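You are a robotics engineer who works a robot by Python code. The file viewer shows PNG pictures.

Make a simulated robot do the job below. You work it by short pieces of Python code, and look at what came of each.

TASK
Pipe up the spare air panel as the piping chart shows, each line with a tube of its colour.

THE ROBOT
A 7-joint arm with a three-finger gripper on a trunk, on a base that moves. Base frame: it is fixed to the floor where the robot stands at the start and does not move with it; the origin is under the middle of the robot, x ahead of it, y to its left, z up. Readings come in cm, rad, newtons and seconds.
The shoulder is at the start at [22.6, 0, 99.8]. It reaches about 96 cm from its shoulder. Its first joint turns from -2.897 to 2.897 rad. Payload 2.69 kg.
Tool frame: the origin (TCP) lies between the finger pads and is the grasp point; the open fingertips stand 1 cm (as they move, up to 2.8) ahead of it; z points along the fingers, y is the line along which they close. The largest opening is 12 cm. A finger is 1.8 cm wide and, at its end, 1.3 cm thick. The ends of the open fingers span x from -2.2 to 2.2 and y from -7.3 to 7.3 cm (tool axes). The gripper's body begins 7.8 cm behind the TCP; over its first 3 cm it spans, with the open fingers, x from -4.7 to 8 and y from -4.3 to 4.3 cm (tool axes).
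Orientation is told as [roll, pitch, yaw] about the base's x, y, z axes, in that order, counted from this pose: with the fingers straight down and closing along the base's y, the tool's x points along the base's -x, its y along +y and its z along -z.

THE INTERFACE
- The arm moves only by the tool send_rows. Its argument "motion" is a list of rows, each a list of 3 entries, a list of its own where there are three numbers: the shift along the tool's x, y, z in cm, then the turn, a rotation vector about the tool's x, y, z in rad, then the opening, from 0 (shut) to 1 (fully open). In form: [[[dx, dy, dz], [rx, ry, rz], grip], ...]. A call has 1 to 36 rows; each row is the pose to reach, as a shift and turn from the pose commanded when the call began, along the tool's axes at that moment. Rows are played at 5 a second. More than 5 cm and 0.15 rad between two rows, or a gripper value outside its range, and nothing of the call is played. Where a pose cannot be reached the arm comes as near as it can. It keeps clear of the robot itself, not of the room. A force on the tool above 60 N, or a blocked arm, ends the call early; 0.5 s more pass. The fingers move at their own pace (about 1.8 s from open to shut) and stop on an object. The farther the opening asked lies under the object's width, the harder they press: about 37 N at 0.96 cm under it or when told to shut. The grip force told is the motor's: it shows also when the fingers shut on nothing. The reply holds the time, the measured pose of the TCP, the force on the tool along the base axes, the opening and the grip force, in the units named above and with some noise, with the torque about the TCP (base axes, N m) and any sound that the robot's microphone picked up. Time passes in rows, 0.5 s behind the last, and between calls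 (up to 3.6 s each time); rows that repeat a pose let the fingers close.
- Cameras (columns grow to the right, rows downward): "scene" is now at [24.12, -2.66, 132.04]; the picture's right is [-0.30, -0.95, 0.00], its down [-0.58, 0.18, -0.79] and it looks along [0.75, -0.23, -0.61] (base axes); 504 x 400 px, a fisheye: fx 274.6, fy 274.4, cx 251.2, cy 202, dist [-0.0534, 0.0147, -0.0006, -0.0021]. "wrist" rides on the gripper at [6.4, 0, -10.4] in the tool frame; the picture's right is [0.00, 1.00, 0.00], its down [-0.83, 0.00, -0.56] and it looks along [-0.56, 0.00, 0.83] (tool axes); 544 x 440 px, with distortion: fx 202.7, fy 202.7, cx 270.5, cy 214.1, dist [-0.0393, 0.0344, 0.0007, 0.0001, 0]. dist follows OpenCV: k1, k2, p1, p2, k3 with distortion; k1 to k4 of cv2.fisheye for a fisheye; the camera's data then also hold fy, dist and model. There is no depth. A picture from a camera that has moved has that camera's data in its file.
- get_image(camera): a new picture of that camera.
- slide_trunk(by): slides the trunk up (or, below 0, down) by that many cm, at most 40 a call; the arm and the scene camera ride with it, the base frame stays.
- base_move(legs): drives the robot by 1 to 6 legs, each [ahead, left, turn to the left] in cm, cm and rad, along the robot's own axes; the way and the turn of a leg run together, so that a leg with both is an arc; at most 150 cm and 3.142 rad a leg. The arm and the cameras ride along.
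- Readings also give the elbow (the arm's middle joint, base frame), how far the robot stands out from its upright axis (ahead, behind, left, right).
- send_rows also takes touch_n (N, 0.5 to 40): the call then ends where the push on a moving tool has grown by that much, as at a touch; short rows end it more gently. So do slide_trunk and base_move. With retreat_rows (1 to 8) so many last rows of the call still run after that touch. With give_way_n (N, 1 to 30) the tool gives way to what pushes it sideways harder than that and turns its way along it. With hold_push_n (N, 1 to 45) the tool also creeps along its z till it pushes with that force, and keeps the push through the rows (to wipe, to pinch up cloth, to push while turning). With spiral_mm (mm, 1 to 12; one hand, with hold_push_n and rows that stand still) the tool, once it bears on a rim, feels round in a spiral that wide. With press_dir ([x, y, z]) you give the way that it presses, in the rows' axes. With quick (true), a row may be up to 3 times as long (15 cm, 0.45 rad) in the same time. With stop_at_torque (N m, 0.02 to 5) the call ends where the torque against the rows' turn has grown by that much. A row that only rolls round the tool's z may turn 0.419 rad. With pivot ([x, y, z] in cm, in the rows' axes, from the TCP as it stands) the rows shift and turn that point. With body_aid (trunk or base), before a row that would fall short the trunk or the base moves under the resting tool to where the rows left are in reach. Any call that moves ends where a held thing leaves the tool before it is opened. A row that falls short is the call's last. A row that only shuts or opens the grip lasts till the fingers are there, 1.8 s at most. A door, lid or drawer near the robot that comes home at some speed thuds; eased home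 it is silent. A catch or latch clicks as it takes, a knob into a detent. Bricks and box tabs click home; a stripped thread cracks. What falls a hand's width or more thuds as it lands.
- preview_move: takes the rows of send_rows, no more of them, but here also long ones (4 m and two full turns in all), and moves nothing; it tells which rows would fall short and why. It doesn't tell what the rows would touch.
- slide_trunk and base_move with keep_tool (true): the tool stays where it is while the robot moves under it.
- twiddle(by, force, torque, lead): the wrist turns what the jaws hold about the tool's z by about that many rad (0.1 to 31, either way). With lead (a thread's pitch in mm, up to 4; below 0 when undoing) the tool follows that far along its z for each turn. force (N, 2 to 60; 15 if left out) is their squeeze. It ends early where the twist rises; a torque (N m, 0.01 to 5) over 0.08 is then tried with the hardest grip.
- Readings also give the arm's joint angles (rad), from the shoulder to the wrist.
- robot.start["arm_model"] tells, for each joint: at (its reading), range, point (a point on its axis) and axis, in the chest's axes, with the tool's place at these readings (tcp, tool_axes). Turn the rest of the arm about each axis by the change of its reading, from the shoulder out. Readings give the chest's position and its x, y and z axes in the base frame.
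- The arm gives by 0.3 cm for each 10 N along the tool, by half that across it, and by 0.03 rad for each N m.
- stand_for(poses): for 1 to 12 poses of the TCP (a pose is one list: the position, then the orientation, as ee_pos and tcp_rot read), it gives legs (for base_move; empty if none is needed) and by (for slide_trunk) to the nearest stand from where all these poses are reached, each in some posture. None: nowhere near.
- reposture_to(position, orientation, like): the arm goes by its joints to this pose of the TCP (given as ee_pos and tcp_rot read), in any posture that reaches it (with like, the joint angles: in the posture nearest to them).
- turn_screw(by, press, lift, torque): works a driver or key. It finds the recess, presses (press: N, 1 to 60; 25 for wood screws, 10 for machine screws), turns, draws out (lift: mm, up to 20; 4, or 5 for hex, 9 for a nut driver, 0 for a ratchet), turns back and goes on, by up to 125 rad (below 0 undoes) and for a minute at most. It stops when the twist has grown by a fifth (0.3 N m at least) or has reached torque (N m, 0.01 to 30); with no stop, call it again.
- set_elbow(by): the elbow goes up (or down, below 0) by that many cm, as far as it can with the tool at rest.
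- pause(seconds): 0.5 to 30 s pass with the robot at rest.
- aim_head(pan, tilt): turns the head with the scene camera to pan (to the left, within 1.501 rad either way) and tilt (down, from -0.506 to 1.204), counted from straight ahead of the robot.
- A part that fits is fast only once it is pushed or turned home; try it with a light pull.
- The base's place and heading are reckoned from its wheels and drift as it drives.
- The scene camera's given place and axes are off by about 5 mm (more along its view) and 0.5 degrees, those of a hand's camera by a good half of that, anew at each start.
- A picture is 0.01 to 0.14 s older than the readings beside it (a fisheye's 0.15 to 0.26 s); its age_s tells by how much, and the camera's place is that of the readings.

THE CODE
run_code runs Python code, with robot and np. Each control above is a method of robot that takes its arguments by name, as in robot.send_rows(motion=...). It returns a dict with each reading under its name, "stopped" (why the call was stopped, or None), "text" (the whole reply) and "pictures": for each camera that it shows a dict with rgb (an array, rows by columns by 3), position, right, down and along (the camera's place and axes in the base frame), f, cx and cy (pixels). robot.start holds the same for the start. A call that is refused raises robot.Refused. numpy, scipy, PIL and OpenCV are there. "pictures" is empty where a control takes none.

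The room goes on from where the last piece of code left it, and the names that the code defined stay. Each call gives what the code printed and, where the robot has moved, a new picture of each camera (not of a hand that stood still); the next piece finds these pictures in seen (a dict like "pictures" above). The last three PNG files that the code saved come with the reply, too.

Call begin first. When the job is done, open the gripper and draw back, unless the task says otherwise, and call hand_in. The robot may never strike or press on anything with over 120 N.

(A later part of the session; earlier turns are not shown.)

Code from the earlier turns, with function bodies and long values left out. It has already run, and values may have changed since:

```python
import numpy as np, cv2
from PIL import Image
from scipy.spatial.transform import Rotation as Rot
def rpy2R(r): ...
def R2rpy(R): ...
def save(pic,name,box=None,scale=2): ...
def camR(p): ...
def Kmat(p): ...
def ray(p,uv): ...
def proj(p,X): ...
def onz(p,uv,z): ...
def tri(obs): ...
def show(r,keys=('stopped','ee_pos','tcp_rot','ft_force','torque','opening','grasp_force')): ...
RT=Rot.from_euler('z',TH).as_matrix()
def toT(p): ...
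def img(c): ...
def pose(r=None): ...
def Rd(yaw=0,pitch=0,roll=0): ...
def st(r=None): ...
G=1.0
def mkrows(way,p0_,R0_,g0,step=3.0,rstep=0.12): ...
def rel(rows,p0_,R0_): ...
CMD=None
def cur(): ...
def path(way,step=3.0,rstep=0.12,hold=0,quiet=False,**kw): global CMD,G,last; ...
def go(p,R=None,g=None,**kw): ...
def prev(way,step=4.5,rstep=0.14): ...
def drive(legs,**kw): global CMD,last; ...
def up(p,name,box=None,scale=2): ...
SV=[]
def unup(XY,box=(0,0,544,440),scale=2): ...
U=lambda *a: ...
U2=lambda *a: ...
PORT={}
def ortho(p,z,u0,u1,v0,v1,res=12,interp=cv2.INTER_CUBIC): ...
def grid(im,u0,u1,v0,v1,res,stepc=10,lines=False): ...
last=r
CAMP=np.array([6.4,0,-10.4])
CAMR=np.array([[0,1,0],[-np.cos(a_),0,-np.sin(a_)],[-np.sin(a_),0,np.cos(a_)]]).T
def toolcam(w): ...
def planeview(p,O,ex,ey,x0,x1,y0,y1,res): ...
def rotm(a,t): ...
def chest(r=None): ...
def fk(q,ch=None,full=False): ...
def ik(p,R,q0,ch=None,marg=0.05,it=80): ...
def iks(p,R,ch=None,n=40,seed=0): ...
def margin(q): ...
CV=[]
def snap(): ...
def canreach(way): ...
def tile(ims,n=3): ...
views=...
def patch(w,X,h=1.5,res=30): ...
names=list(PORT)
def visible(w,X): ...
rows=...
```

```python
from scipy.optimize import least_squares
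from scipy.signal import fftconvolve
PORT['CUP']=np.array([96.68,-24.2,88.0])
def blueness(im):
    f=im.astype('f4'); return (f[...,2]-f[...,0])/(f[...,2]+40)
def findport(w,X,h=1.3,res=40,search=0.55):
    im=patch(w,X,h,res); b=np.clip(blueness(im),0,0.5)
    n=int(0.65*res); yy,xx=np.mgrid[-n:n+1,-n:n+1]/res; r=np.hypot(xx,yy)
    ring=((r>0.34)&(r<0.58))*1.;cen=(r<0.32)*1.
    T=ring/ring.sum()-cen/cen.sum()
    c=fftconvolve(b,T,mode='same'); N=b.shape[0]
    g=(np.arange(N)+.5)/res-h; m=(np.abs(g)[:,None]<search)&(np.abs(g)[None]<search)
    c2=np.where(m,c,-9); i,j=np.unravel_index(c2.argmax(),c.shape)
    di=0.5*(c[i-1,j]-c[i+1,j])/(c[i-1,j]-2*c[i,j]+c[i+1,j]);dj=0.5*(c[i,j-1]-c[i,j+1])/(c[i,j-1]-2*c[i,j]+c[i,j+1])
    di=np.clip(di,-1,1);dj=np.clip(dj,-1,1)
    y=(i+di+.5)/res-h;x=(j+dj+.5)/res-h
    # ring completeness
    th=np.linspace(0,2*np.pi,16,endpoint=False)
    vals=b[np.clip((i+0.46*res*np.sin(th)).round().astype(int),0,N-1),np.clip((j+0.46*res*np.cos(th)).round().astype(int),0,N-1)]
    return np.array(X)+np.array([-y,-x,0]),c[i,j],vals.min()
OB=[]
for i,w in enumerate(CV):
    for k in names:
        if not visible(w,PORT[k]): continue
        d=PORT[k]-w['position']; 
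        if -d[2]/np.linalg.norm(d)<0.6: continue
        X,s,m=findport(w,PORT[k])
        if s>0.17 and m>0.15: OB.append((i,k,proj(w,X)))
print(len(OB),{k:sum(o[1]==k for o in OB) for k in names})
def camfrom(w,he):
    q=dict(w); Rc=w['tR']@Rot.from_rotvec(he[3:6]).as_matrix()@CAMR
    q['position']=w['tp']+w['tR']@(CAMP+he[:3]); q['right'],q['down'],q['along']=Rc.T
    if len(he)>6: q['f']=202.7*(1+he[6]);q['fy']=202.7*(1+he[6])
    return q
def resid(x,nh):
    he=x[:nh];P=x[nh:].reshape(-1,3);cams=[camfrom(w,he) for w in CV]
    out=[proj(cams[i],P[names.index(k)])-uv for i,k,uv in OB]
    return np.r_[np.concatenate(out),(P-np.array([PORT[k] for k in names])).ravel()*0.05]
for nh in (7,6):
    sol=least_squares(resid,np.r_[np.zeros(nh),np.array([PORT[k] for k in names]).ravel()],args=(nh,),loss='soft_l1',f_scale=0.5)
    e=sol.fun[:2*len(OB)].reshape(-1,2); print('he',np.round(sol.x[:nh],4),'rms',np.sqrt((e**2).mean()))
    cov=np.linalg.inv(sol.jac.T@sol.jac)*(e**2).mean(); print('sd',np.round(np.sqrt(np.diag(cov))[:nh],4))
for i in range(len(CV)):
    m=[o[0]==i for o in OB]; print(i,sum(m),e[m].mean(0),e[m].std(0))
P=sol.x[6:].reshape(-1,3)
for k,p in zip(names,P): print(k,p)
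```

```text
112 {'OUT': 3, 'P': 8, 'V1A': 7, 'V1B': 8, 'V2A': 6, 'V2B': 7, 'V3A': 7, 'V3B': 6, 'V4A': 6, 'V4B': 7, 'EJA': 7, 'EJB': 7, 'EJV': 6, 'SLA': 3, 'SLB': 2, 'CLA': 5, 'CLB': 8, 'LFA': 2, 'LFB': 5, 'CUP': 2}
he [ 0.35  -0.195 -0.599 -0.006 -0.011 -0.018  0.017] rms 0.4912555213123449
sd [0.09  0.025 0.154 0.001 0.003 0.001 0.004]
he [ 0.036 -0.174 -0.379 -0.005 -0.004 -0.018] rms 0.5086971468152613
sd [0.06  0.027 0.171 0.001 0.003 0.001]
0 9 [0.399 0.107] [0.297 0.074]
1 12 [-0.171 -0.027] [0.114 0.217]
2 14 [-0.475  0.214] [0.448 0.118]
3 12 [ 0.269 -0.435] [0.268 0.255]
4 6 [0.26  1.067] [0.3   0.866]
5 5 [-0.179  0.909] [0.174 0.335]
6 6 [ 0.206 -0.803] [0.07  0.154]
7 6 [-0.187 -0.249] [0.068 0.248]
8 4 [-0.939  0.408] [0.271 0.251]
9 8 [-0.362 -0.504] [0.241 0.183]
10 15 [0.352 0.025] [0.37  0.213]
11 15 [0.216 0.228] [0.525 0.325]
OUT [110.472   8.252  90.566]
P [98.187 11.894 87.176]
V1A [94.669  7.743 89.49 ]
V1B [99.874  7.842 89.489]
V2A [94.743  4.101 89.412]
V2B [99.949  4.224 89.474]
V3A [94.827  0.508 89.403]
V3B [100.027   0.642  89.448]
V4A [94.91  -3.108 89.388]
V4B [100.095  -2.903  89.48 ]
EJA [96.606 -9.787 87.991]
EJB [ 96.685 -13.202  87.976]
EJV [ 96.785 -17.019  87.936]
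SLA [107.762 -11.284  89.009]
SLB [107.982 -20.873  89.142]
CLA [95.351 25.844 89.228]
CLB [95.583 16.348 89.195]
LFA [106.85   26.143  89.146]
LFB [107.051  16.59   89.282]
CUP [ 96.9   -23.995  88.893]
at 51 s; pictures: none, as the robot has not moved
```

```python
def resid2(x):
    he=x[:6];P=x[6:6+3*len(names)].reshape(-1,3);D=x[6+3*len(names):].reshape(-1,6)
    cams=[]
    for w,d in zip(CV,D):
        w2=dict(w);w2['tp']=w['tp']+d[:3];w2['tR']=Rot.from_rotvec(d[3:]).as_matrix()@w['tR'];cams.append(camfrom(w2,he))
    out=[proj(cams[i],P[names.index(k)])-uv for i,k,uv in OB]
    return np.r_[np.concatenate(out)/0.2,(D[:,:3]/0.05).ravel(),(D[:,3:]/0.002).ravel(),(he[:3]-[-0.016,-0.165,0.017])/0.2,(he[3:]-[0,0,-0.006])/0.007]
sol=least_squares(resid2,np.r_[sol.x,np.zeros(6*len(CV))],loss='soft_l1',f_scale=2)
HE=sol.x[:6].copy();print(np.round(HE,4),np.sqrt((sol.fun[:2*len(OB)]**2).mean())*0.2)
P=sol.x[6:6+3*len(names)].reshape(-1,3);print(np.round(sol.x[6+3*len(names):].reshape(-1,6),3))
for k,p in zip(names,P): PORT[k]=p.copy();print(k,p)
def snap():
    w=img('wrist'); p,R=pose(); w['tp']=p; w['tR']=R; w['open']=last['opening']; return camfrom(w,HE)
def toolcam(w):
    q=dict(w);q['tp']=np.zeros(3);q['tR']=np.eye(3);return camfrom(q,HE)
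def repost(p,R,like=None):
    global last,CMD
    kw={} if like is None else {'like':[float(x) for x in like]}
    last=robot.reposture_to(position=(RT@np.array(p,float)).tolist(),orientation=R2rpy(RT@R).tolist(),**kw);CMD=None;st()
go((72,0,108),Rd(-1.57))
q,ok=ik(np.array([72,0,108.]),Rd(0),[1.25,1.79,-1.41,2.2,1.84,-1.57,0.97]);print(q,ok)
repost((72,0,108),Rd(0),q)
```

```text
[ 0.025 -0.097 -0.109 -0.002 -0.005 -0.015] 0.0641069935621533
[[ 0.035  0.016 -0.053  0.001 -0.     0.001]
 [ 0.023 -0.006  0.006 -0.    -0.    -0.001]
 [ 0.02  -0.019 -0.012 -0.    -0.     0.   ]
 [-0.043  0.099  0.038  0.     0.001  0.001]
 [ 0.075 -0.028 -0.021 -0.001 -0.001 -0.001]
 [-0.036 -0.071 -0.031 -0.001  0.    -0.001]
 [-0.013  0.113  0.009  0.001  0.    -0.   ]
 [-0.023  0.042 -0.014  0.001 -0.    -0.   ]
 [-0.059 -0.063  0.01  -0.001  0.001 -0.   ]
 [ 0.027  0.055 -0.011  0.001 -0.    -0.001]
 [ 0.02  -0.062  0.054 -0.    -0.001  0.001]
 [-0.023 -0.033  0.026 -0.001  0.001  0.   ]]
OUT [110.43    8.282  90.316]
P [98.178 11.906 86.978]
V1A [94.672  7.747 89.265]
V1B [99.856  7.855 89.283]
V2A [94.746  4.148 89.254]
V2B [99.936  4.251 89.278]
V3A [94.823  0.552 89.252]
V3B [100.009   0.658  89.279]
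V4A [94.892 -3.045 89.254]
V4B [100.082  -2.933  89.267]
EJA [96.629 -9.817 87.737]
EJB [ 96.698 -13.217  87.738]
EJV [ 96.775 -17.021  87.724]
SLA [107.653 -11.371  89.01 ]
SLB [107.863 -20.873  88.98 ]
CLA [95.392 25.81  89.018]
CLB [95.589 16.343 88.994]
LFA [106.852  26.051  89.002]
LFB [107.056  16.57   88.989]
CUP [ 96.916 -23.815  88.936]
t 53.9 stop None P [ 71.912  -0.204 108.02 ] rpy [ 0.011 -0.002 -1.567] F [-0.092  0.502 -0.7  ] open 11.91 gf 0.0 q [1.587, 1.927, -0.937, 1.862, -1.0, 2.007, -1.051]
   > joints allow a turn about the tool's z of: [0.0, -1.92]
[ 1.632  2.008 -0.992  1.856  2.194 -1.936  0.473] True
Traceback (most recent call last):
  File "code17", line 23, in <module>
    repost((72,0,108),Rd(0),q)
    ~~~~~~^^^^^^^^^^^^^^^^^^^^
  File "code17", line 20, in repost
    last=robot.reposture_to(position=(RT@np.array(p,float)).tolist(),orientation=R2rpy(RT@R).tolist(),**kw);CMD=None;st()
Refused: it found no way there; nothing moved
at 54 s; pictures: scene, wrist
```

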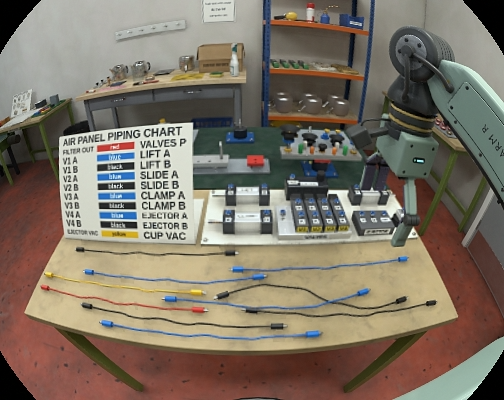

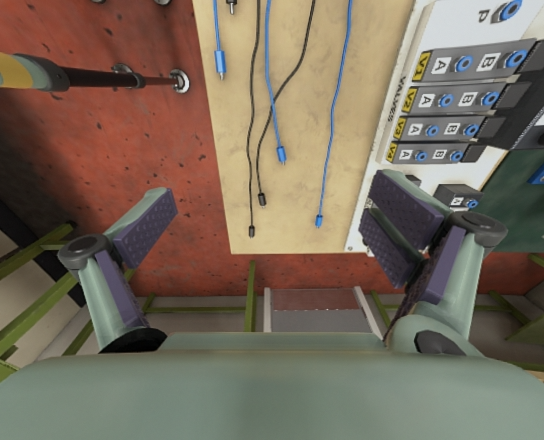

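```python
q=np.array(last['joint angles'])
seq=[]
for q5,q6,q7 in [(-1.0,1.1,-1.05),(-1.0,0.25,-1.05),(0.6,0.15,-0.3),(2.14,-0.25,0.5),(2.14,-1.1,0.5),(2.14,-1.9,0.5)]:
    qq=q.copy();qq[4:]=(q5,q6,q7);p,R=fk(qq);seq.append((p,R,qq));print(p,R[:,2])
for p,R,qq in seq:
    try: repost(p,R,qq)
    except robot.Refused as e: print('refused',e);break
```

```text
[ 87.788   9.075 117.27 ] [ 0.69   0.394 -0.608]
[ 91.527  11.394 136.177] [0.848 0.492 0.195]
[ 87.895  13.401 141.706] [0.694 0.577 0.43 ]
[ 91.533  11.376 136.18 ] [0.849 0.492 0.195]
[ 87.8     9.035 117.274] [ 0.69   0.392 -0.608]
[ 74.034   1.    108.213] [ 0.105  0.051 -0.993]
refused it found no way there; nothing moved
at 54 s; pictures: scene, wrist
```

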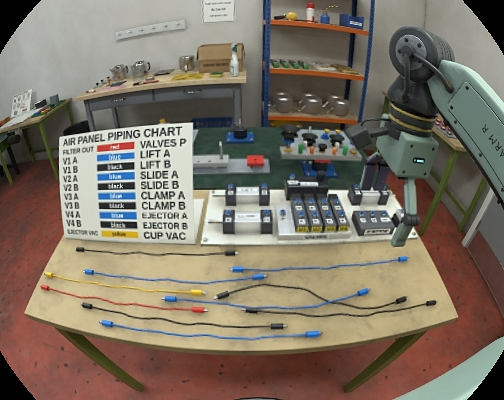

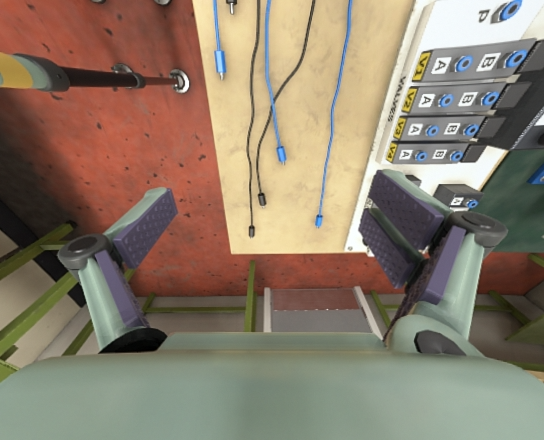

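```python
go(seq[0][0],seq[0][1]); 
q=np.array(last['joint angles'])
qq=q.copy();qq[5]=0.45;p,R=fk(qq);print(p);go(p,R)
q=np.array(last['joint angles'])
qq=q.copy();qq[4]+=np.pi;qq[5]*=-1;qq[6]+=np.pi; p,R=fk(qq);print(qq,p)
try: repost(p,R,qq)
except robot.Refused as e: print('refused',e)
```

```text
t 56.1 stop None P [ 87.874   9.157 117.23 ] rpy [ 0.843  0.4   -1.384] F [-0.165  0.687 -0.2  ] open 11.91 gf 0.0 q [1.438, 1.761, -0.815, 1.861, -1.199, 1.299, -0.942]
   > joints allow a turn about the tool's z of: [1.745, -2.094]
[ 90.677  13.152 135.698]
t 58.2 stop None P [ 90.929  13.114 135.36 ] rpy [ 1.787  0.528 -0.854] F [-0.183  1.003  0.4  ] open 11.91 gf 0.1 q [1.267, 1.593, -0.667, 1.868, -1.47, 0.672, -0.84]
   > joints allow a turn about the tool's z of: [4.363, -2.094]
[ 1.267  1.593 -0.667  1.868  1.672 -0.672  2.302] [ 90.873  12.962 135.193]
t 62.7 stop None P [ 90.886  12.817 135.2  ] rpy [ 1.789  0.531 -0.859] F [-0.13   0.056  0.6  ] open 11.91 gf 0.0 q [1.22, 1.527, -0.627, 1.897, 1.593, -0.733, 2.321]
at 63 s; pictures: scene, wrist
```

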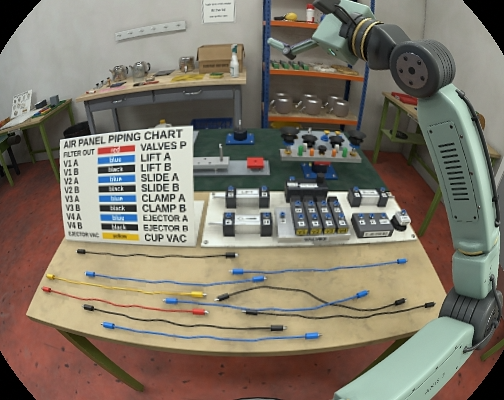

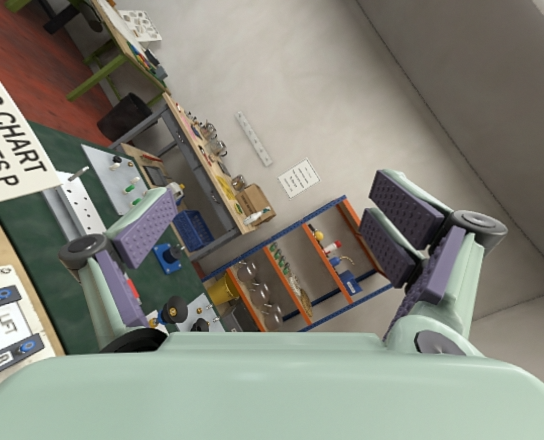

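```python
go((80,5,110),Rd(-0.6),0.35)
print(last['elbow'],last['chest position'],last['trunk travel left (down, up)'])
way=[((80,-5,100),Rd(0.5)),((82.6,-19.3,90),Rd(1.57))]
print(canreach(way))
path(way,hold=2)
print(last['elbow'])
w1=snap(); save(w1,'a.png',(190,100,350,260),6)
```

```text
t 66.6 stop None P [ 79.936   4.951 109.95 ] rpy [ 0.    -0.001 -0.597] F [-0.596 -0.667 -0.3  ] open 4.21 gf 0.2 q [1.299, 1.981, -1.031, 1.679, 2.087, -2.009, 1.208]
   > joints allow a turn about the tool's z of: [0.175, -4.189]
[44.4, -29.51, 116.97] [35.61, 6.75, 100.69] [-58.3, 3.0]
(True, 'every row is in reach')
t 71.1 stop None P [ 82.735 -19.33   90.15 ] rpy [0.003 0.002 1.574] F [ 0.225  1.058 -0.1  ] open 4.21 gf 0.1 q [1.47, 1.716, -1.405, 1.442, 1.693, -1.756, -1.578]
   > mean force: [0.04, -0.38, -0.08]
   > joints allow a turn about the tool's z of: [4.538, -1.396]
[38.56, -31.65, 106.81]
at 71 s; pictures: scene, wrist, a.png
```

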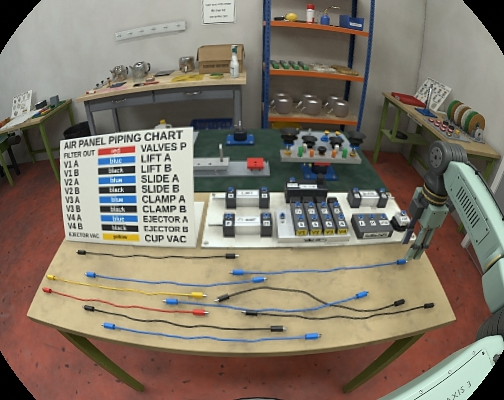

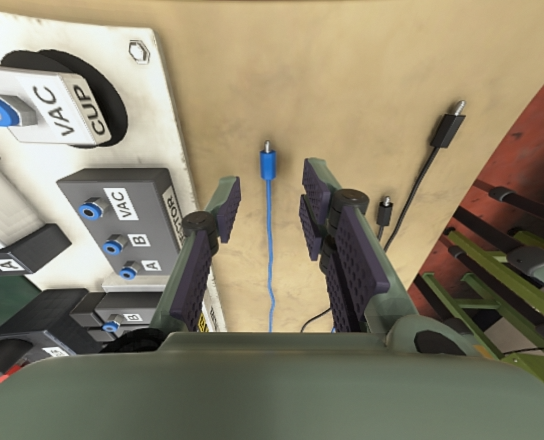

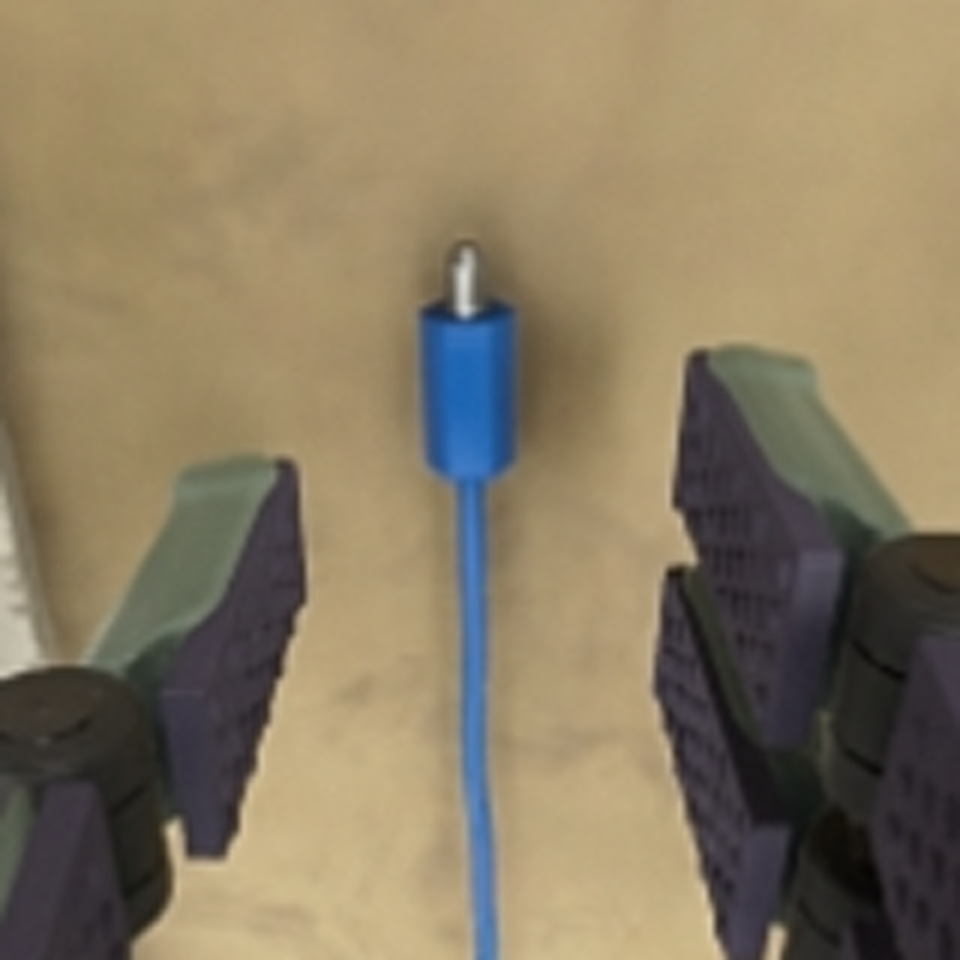

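```python
def fine(p,R,g=None,n=3,tol=0.04,rtol=0.003):
    for i in range(n):
        pp,RR=pose()
        if np.linalg.norm(pp-p)<tol and Rot.from_matrix(RR.T@R).magnitude()<rtol and (g is None or g==G): break
        go(p,R,g,hold=1,quiet=True)
go((78,-22,87),Rd(1.57),0.2,hold=2); w2=snap()
r=go((78,-22,84.3),Rd(1.57),step=0.15,touch_n=3)
print(r['text'])
w3=snap()
go((78,-22,88),Rd(1.57))
save(w2,'a.png',(130,130,290,290),6)
save(w3,'b.png',(130,130,290,290),6)
```

```text
t 72.3 stop None P [ 77.988 -21.656  86.93 ] rpy [0.001 0.002 1.572] F [-0.019 -0.223 -0.5  ] open 2.39 gf 0.3 q [1.607, 1.67, -1.426, 1.545, 1.665, -1.717, -1.621]
   > mean force: [0.24, -0.07, -0.55]
   > joints allow a turn about the tool's z of: [4.538, -1.396]
t 76.1 stop stopped in row 17: the force on the tool changed by as much as was asked; the commanded pose now lies on the row's line, as far along as the tool got P [ 78.145 -22.186  84.85 ] rpy [0.002 0.004 1.57 ] F [-0.038 -0.446  0.   ] open 2.39 gf 0.0 q [1.607, 1.637, -1.445, 1.539, 1.63, -1.7, -1.63]
   > joints allow a turn about the tool's z of: [4.538, -1.222]
   > stopped in row 17: the force on the tool changed by as much as was asked; the commanded pose now lies on the row's line, as far along as the tool got
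time: 76.1
ee_pos: [64.44, -49.46, 84.85]
tcp_rot: [0.002, 0.004, 1.192]
ft_force: [-0.2, -0.4, 0.0]
torque: [-0.03, 0.0, 0.0]
opening: 2.39
grasp_force: 0.0
joint angles: [1.607, 1.637, -1.445, 1.539, 1.63, -1.7, -1.63]
elbow: [33.6, -31.1, 103.58]
joints allow a turn about the tool's z of: [4.538, -1.222]
trunk travel left (down, up): [-58.5, 2.8]
robot x, y, heading: [23.96, 11.48, -0.375]
stands out: [64.4, 30.6, 30.6, 50.4]
chest position: [35.52, 6.87, 100.77]
chest axes: [[0.9294, -0.3692, 0.0], [0.3692, 0.9294, 0.0], [0.0, 0.0, 1.0]]
head pan, tilt: [0.0, 0.66]
stopped in row 17: the force on the tool changed by as much as was asked; the commanded pose now lies on the row's line, as far along as the tool got
t 76.9 stop None P [ 77.97  -22.072  88.01 ] rpy [-0.007 -0.004  1.572] F [-0.149 -0.167 -0.7  ] open 2.39 gf 0.0 q [1.606, 1.667, -1.395, 1.525, 1.665, -1.744, -1.635]
   > joints allow a turn about the tool's z of: [4.712, -1.222]
at 77 s; pictures: scene, wrist, a.png, b.png
```

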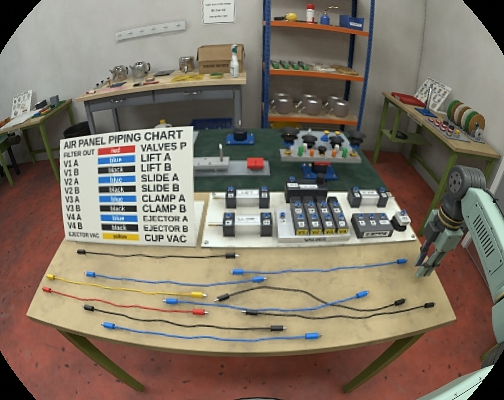

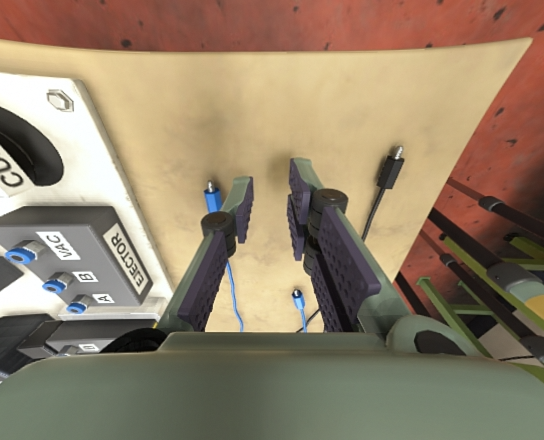

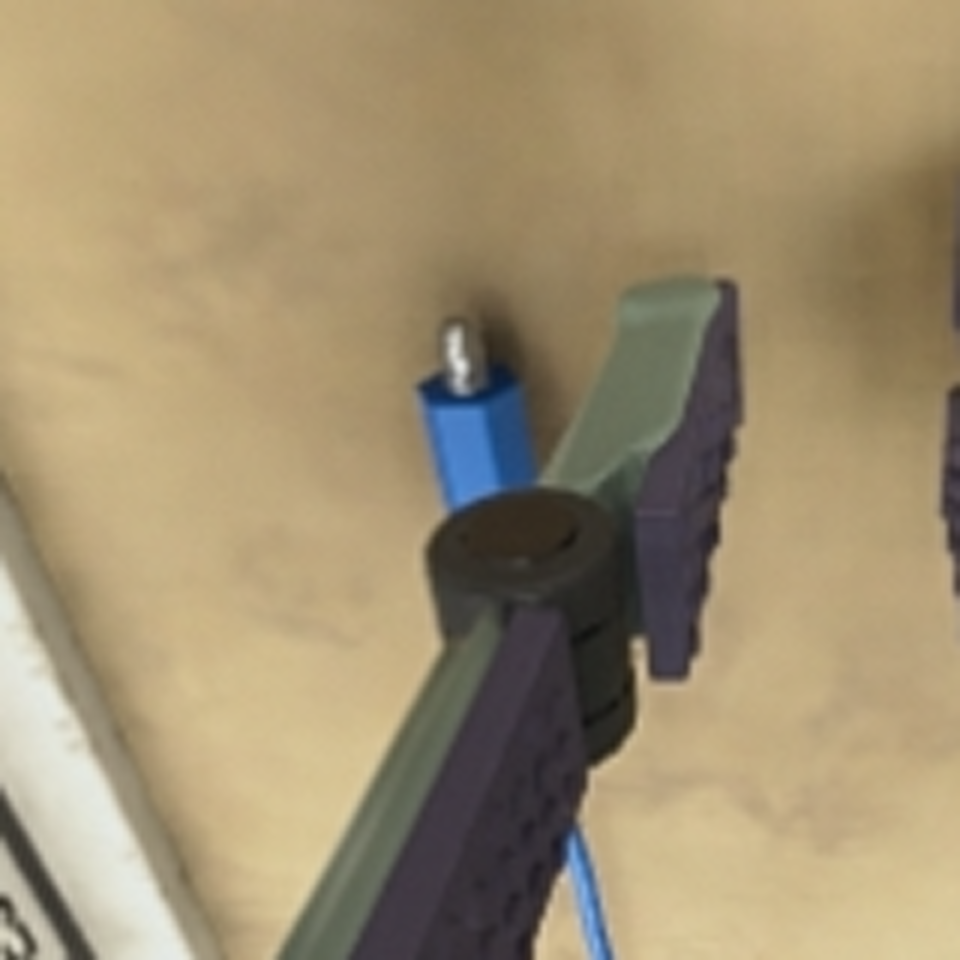

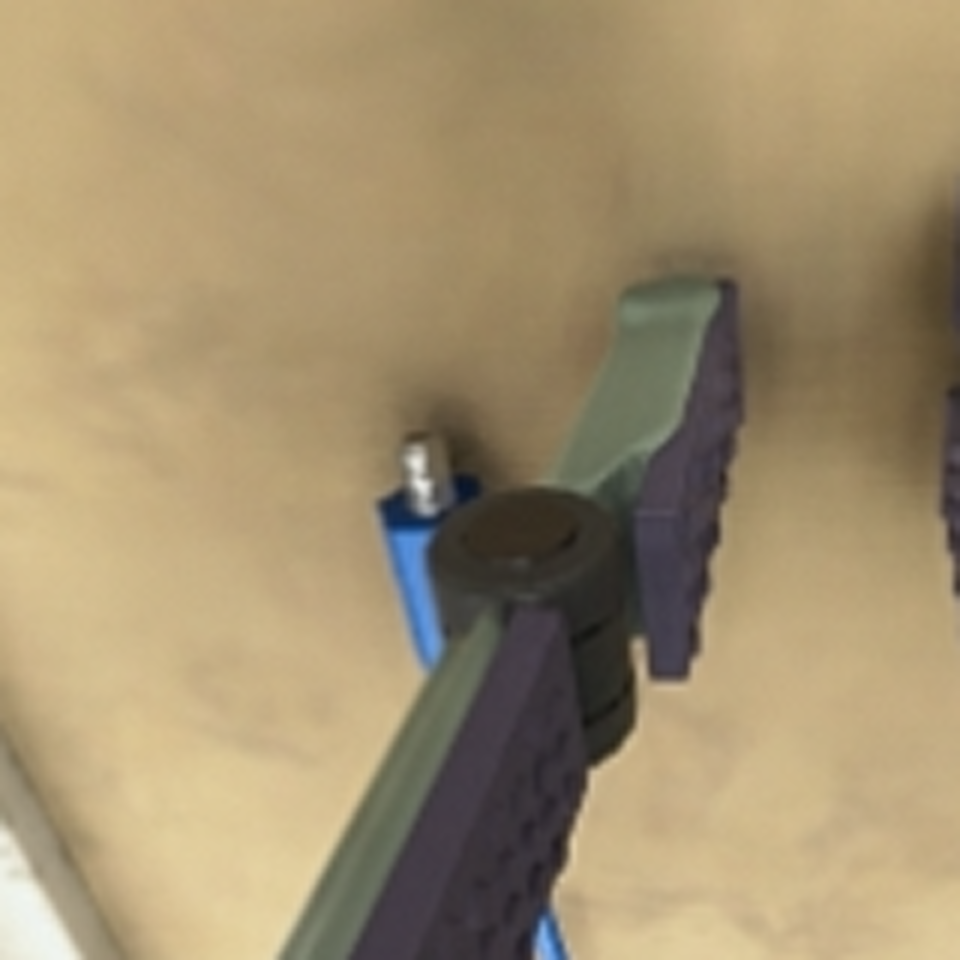

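```python
def un(XY,box,scale): return (box[0]-0.5+(XY[0]+0.5)/scale, box[1]-0.5+(XY[1]+0.5)/scale)
b1=(190,100);b2=(130,130)
print('tip',tri([(w1,un((464,243),b1,6)),(w2,un((457,320),b2,6)),(w3,un((420,436),b2,6))]))
print('corner',tri([(w1,un((420,311),b1,6)),(w2,un((417,385),b2,6)),(w3,un((376,503),b2,6))]))
print('corner',tri([(w1,un((515,306),b1,6)),(w2,un((520,370),b2,6)),(w3,un((482,481),b2,6))]))
for XY,z in [((464,240),83.25),((420,311),83.25),((515,306),83.25),((443,322),83.85),((492,320),83.85),((448,480),83.85),((494,477),83.85),((447,285),83.25),((484,285),83.25),((457,600),82.9),((488,600),82.9)]:
    print(XY,onz(w1,un(XY,b1,6),z))
LOG=[]
def path(way,step=3.0,rstep=0.12,hold=0,quiet=False,**kw):
    global last,CMD,G
    p,R=cur()
    rows=mkrows(way,p,R,G,step,rstep); rows+= [rows[-1]]*hold
    while rows:
        ch,rows=rows[:36],rows[36:]
        p,R=cur()
        r=robot.send_rows(motion=rel(ch,p,R),**kw); last=r; G=ch[-1][2]
        short='out of reach' in r['text'] or 'short by' in r['text']
        if r['stopped'] or short or any(k in kw for k in('hold_push_n','give_way_n','spiral_mm')): CMD=None
        else:
            CMD=(ch[-1][0],ch[-1][1]); pm,Rm=pose()
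            if np.linalg.norm(pm-CMD[0])>1.0: print('far from command',pm-CMD[0])
        if r['stopped'] or short: break
    if not quiet or r['stopped'] or short: st()
    return r
def st(r=None):
    r=r or last
    p,R=pose(r)
    print('t',r['time'],'P',p,'rpy',R2rpy(R),'F',np.round(RT.T@np.array(r.get('mean force',r['ft_force'])),1),'open',r['opening'],'gf',r['grasp_force'],'q',np.round(r['joint angles'],2),'elb',np.round(RT.T@np.array(r['elbow'])))
    for l in r['text'].split('\n'):
        if not l.startswith(('time','ee_pos','tcp_rot','ft_force','torque:','opening','grasp_force','joint angles','elbow','trunk travel','robot x','stands out','chest','head pan','joints allow','mean force')): print('   >',l)
def fine(p,R,n=4,tol=0.05,rtol=0.004,gain=0.8):
    # closed loop on the measured pose
    global CMD
    for i in range(n):
        pp,RR=pose(); ep=np.array(p)-pp; er=Rot.from_matrix(R@RR.T).as_rotvec()
        if np.linalg.norm(ep)<tol and np.linalg.norm(er)<rtol: break
        CMD=(pp,RR)
        go(pp+ep*gain,Rot.from_rotvec(er*gain).as_matrix()@RR,hold=1,quiet=True)
        if last['stopped']: break
        CMD=(np.array(p,float),R)
CMD=None
for tgt in [(80,-20,89),(82.7,-19.3,88),(82.7,-19.3,86.5)]:
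    go(tgt,Rd(1.57),hold=1)
```

```text
tip (array([ 82.971, -21.41 ,  83.316]), [np.float64(0.07192206274383356), np.float64(0.097863000908218), np.float64(0.03514568191765498)])
corner (array([ 83.61 , -20.508,  83.405]), [np.float64(0.03503341533503952), np.float64(0.09057636910174766), np.float64(0.05904385731853233)])
corner (array([ 82.314, -20.606,  83.163]), [np.float64(0.05909131603655327), np.float64(0.09721316878386708), np.float64(0.15372534481834296)])
(464, 240) [ 83.014 -21.494  83.25 ]
(420, 311) [ 83.636 -20.492  83.25 ]
(515, 306) [ 82.276 -20.587  83.25 ]
(443, 322) [ 83.291 -20.524  83.85 ]
(492, 320) [ 82.611 -20.563  83.85 ]
(448, 480) [ 83.217 -18.14   83.85 ]
(494, 477) [ 82.53 -18.2   83.85]
(447, 285) [ 83.249 -20.869  83.25 ]
(484, 285) [ 82.725 -20.877  83.25 ]
(457, 600) [ 83.081 -15.528  82.9  ]
(488, 600) [ 82.56  -15.536  82.9  ]
t 77.9 P [ 79.862 -19.954  88.87 ] rpy [0.003 0.004 1.563] F [-0.2  0.9 -0.3] open 2.39 gf 0.0 q [ 1.56  1.69 -1.4   1.53  1.68 -1.75 -1.57] elb [ 45. -16. 106.]
t 78.7 P [ 82.531 -19.304  87.73 ] rpy [0.003 0.002 1.563] F [-0.4  0.4  0.6] open 2.39 gf 0.1 q [ 1.48  1.67 -1.42  1.47  1.65 -1.74 -1.56] elb [ 47. -16. 105.]
t 79.2 P [ 82.593 -19.408  86.32 ] rpy [0.003 0.002 1.563] F [-0.2  0.7  0.1] open 2.39 gf 0.1 q [ 1.48  1.65 -1.43  1.48  1.63 -1.72 -1.56] elb [ 47. -16. 104.]
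at 79 s; pictures: scene, wrist
```

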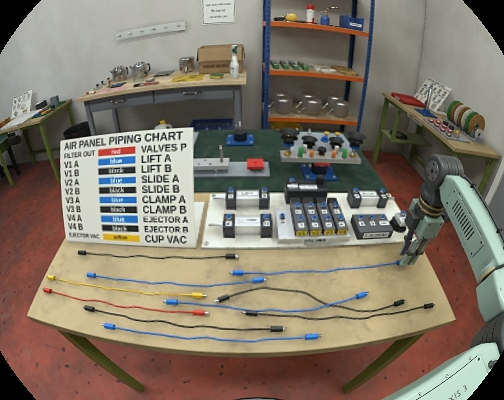

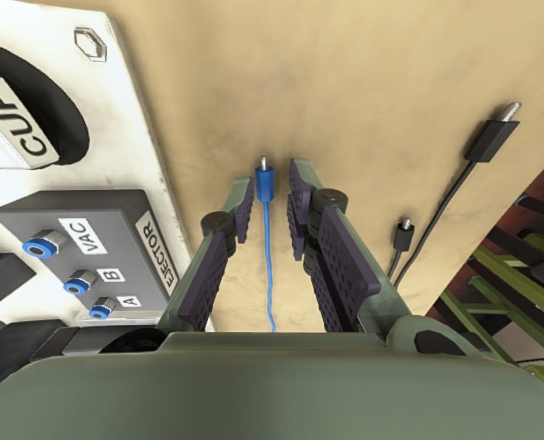

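```python
def settle(a=0.6):
    global CMD
    if CMD is None: return
    p,R=pose(); CMD=(CMD[0]+a*(p-CMD[0]), Rot.from_rotvec(a*Rot.from_matrix(R@CMD[1].T).as_rotvec()).as_matrix()@CMD[1])
def grip(g,n=3,**kw):
    p,R=cur(); return path([(p,R,g)],hold=n,**kw)
settle(1)
R=Rd(1.57-0.028)
go((82.91,-19.35,85.8),R,hold=1);settle()
go((82.91,-19.35,85.0),R,step=0.3,touch_n=4)
grip(0.0)
wa=snap()
go((82.91,-17,95),R,step=1.5,hold=2)
wb=snap(); s=img('scene')
save(wa,'a.png',(220,130,320,250),8);save(wb,'b.png',(220,130,320,250),8);save(s,'c.png',(220,170,460,300),5)
```

```text
t 79.7 P [ 82.814 -19.449  85.87 ] rpy [ 0.004 -0.007  1.546] F [-0.4 -0.1  0.5] open 2.39 gf 0.0 q [ 1.48  1.64 -1.43  1.47  1.63 -1.72 -1.54] elb [ 47. -16. 104.]
t 80.8 P [ 83.043 -19.186  85.13 ] rpy [0.002 0.002 1.545] F [-0.8 -0.5  0.3] open 2.39 gf 0.0 q [ 1.48  1.63 -1.44  1.48  1.61 -1.71 -1.54] elb [ 47. -16. 104.]
t 82.6 P [ 83.038 -19.199  85.13 ] rpy [-0.005  0.001  1.545] F [ 0.   0.2 -0.1] open 1.42 gf 36.5 q [ 1.48  1.63 -1.44  1.48  1.61 -1.7  -1.54] elb [ 47. -16. 104.]
t 84.5 P [ 82.814 -16.792  95.19 ] rpy [-0.005  0.002  1.545] F [-0.2 -0.4  0.2] open 1.42 gf 37.1 q [ 1.47  1.82 -1.38  1.46  1.79 -1.78 -1.5 ] elb [ 48. -15. 110.]
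at 85 s; pictures: scene, wrist, a.png, b.png, c.png
```

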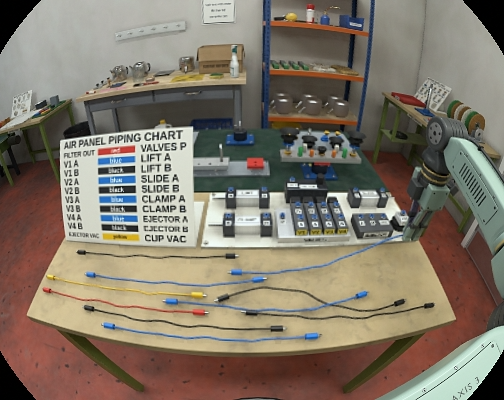

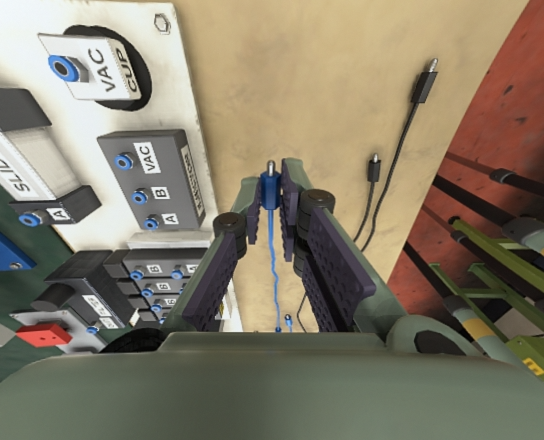

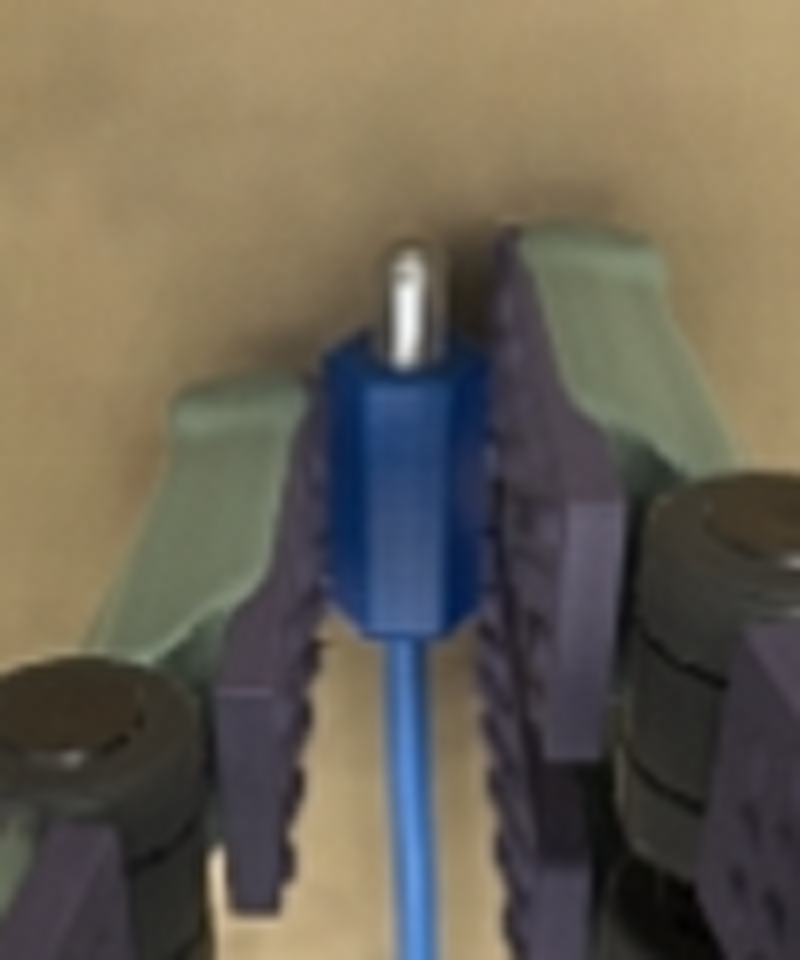

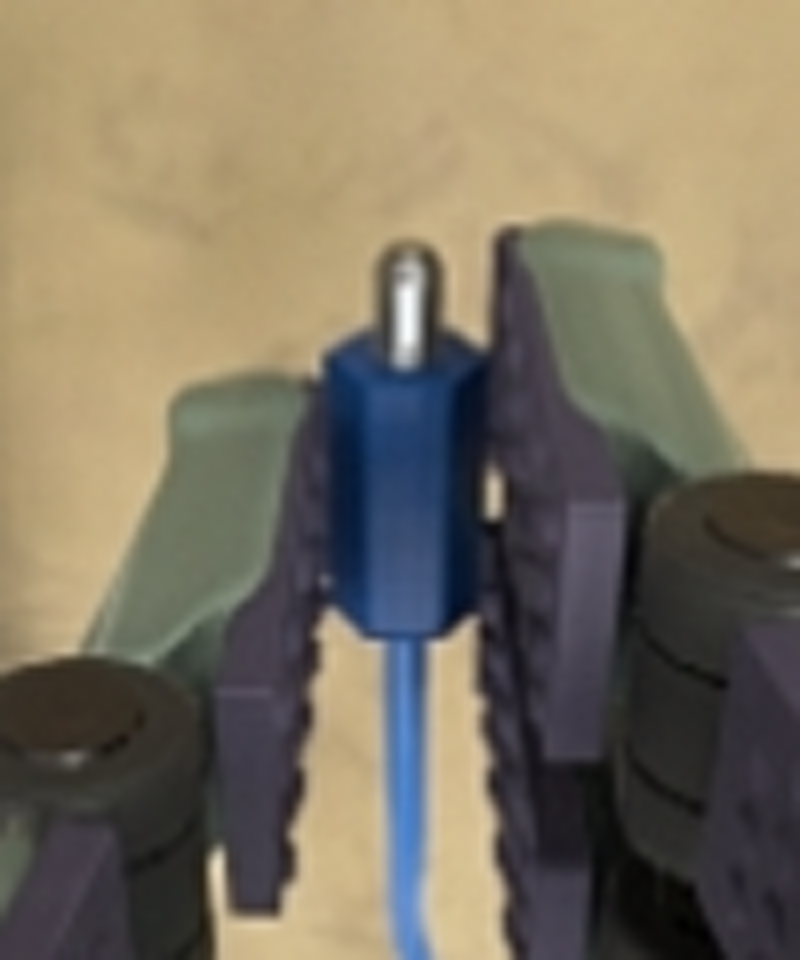

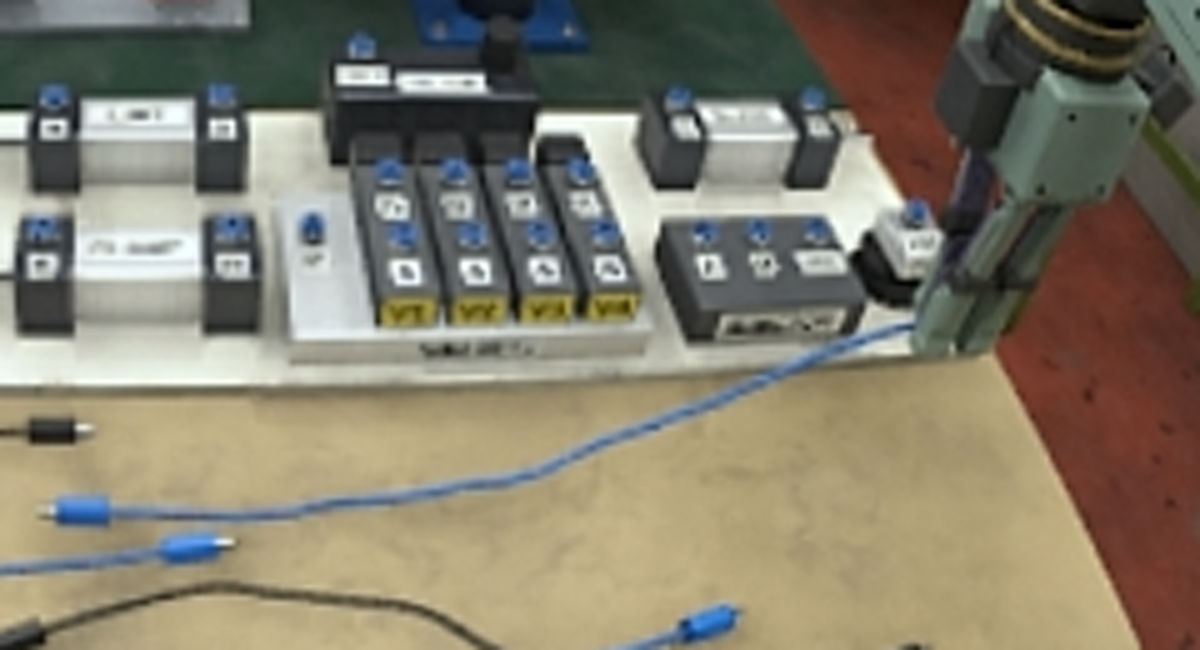

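```python
ZT=82.65
wv=camfrom(dict(SV[3],tp=SV[3]['position']-Rd(0,0.195)@np.array([6.384,-0.165,-10.383]),tR=Rd(-0.004,0.195,-0.001)),HE)
for XY in [(1063,834),(885,425),(965,610),(700,815),(100,842)]: print(onz(wv,U2(*XY),ZT))
print('left',onz(SV[0],U2(223,842),ZT),onz(SV[0],U2(295,545),ZT))
print(onz(w3,(500,100),ZT))
R=Rd(1.57-0.06)
way=[((82,-24,90),R),((81,-34.5,87),R)]
print(canreach(way))
path(way,step=1.5,hold=1);settle()
go((81,-34.5,85.15),R,step=0.5,hold=1)
w=snap()
```

```text
[ 63.381 -29.797  82.65 ]
[ 89.832 -29.679  82.65 ]
[ 74.785 -30.382  82.65 ]
[62.616 -9.578 82.65 ]
[61.917 26.169 82.65 ]
left [61.514 77.337 82.65 ] [78.948 77.759 82.65 ]
[ 65.727 -27.653  82.65 ]
(True, 'every row is in reach')
t 87.7 P [ 81.208 -34.344  87.22 ] rpy [-0.004  0.004  1.509] F [0.3 0.6 0. ] open 1.42 gf 37.2 q [ 1.37  1.7  -1.51  0.89  1.63 -1.7  -1.99] elb [ 51. -15. 106.]
t 88.9 P [ 80.964 -34.516  85.09 ] rpy [-0.003  0.004  1.51 ] F [ 0.6 -0.9 -0.5] open 1.42 gf 36.5 q [ 1.39  1.67 -1.51  0.92  1.61 -1.68 -1.98] elb [ 50. -15. 105.]
at 89 s; pictures: scene, wrist
```

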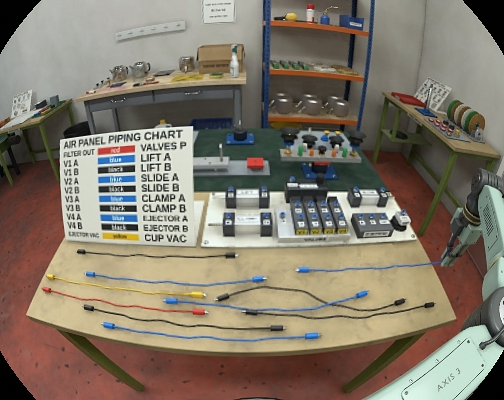

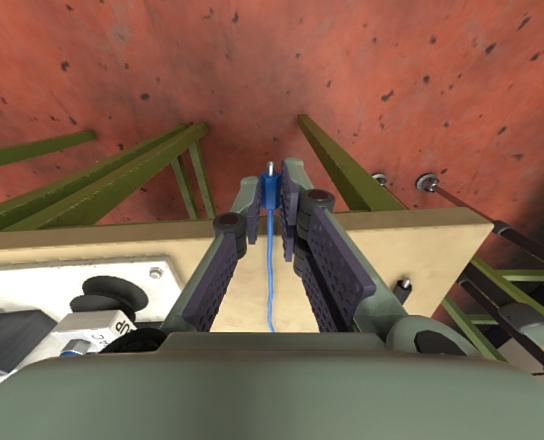

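```python
print(onz(w,(220,237),ZT),onz(w,(350,229),ZT))
go((81,-34.5,84.7),R,step=0.3,hold=1)
grip(0.25)
wa=snap()
go((81,-34.5,89),R,0.5,step=1.5,hold=1); wb=snap()
go((77,-35,89),Rd(1.0),step=2,hold=1); wc=snap()
Image.fromarray(np.concatenate([cv2.resize(x['rgb'][100:300,170:370],None,fx=2.5,fy=2.5,interpolation=cv2.INTER_CUBIC) for x in(wa,wb,wc)],1)).save('a.png')
```

```text
[ 85.371 -30.089  82.65 ] [ 74.643 -30.454  82.65 ]
t 89.6 P [ 80.832 -34.482  84.84 ] rpy [-0.003  0.005  1.51 ] F [ 0.2  0.3 -0.1] open 1.42 gf 36.8 q [ 1.39  1.67 -1.51  0.92  1.61 -1.67 -1.98] elb [ 51. -15. 104.]
t 91.0 P [ 80.823 -34.486  84.83 ] rpy [-0.005 -0.003  1.513] F [-0.2  0.2  0.1] open 2.99 gf 0.1 q [ 1.38  1.68 -1.54  0.9   1.65 -1.66 -1.98] elb [ 50. -15. 105.]
t 92.0 P [ 80.847 -34.412  89.23 ] rpy [-0.005 -0.002  1.51 ] F [ 0.5  0.6 -0.4] open 6.0 gf 0.1 q [ 1.36  1.73 -1.5   0.86  1.65 -1.73 -2.  ] elb [ 51. -14. 107.]
t 93.4 P [ 76.926 -35.13   89.02 ] rpy [-0.003  0.001  0.999] F [-0.1  0.8  0.3] open 6.0 gf 0.0 q [ 1.49  1.74 -1.5   1.    1.68 -1.72 -1.48] elb [ 47. -16. 107.]
at 93 s; pictures: scene, wrist, a.png
```

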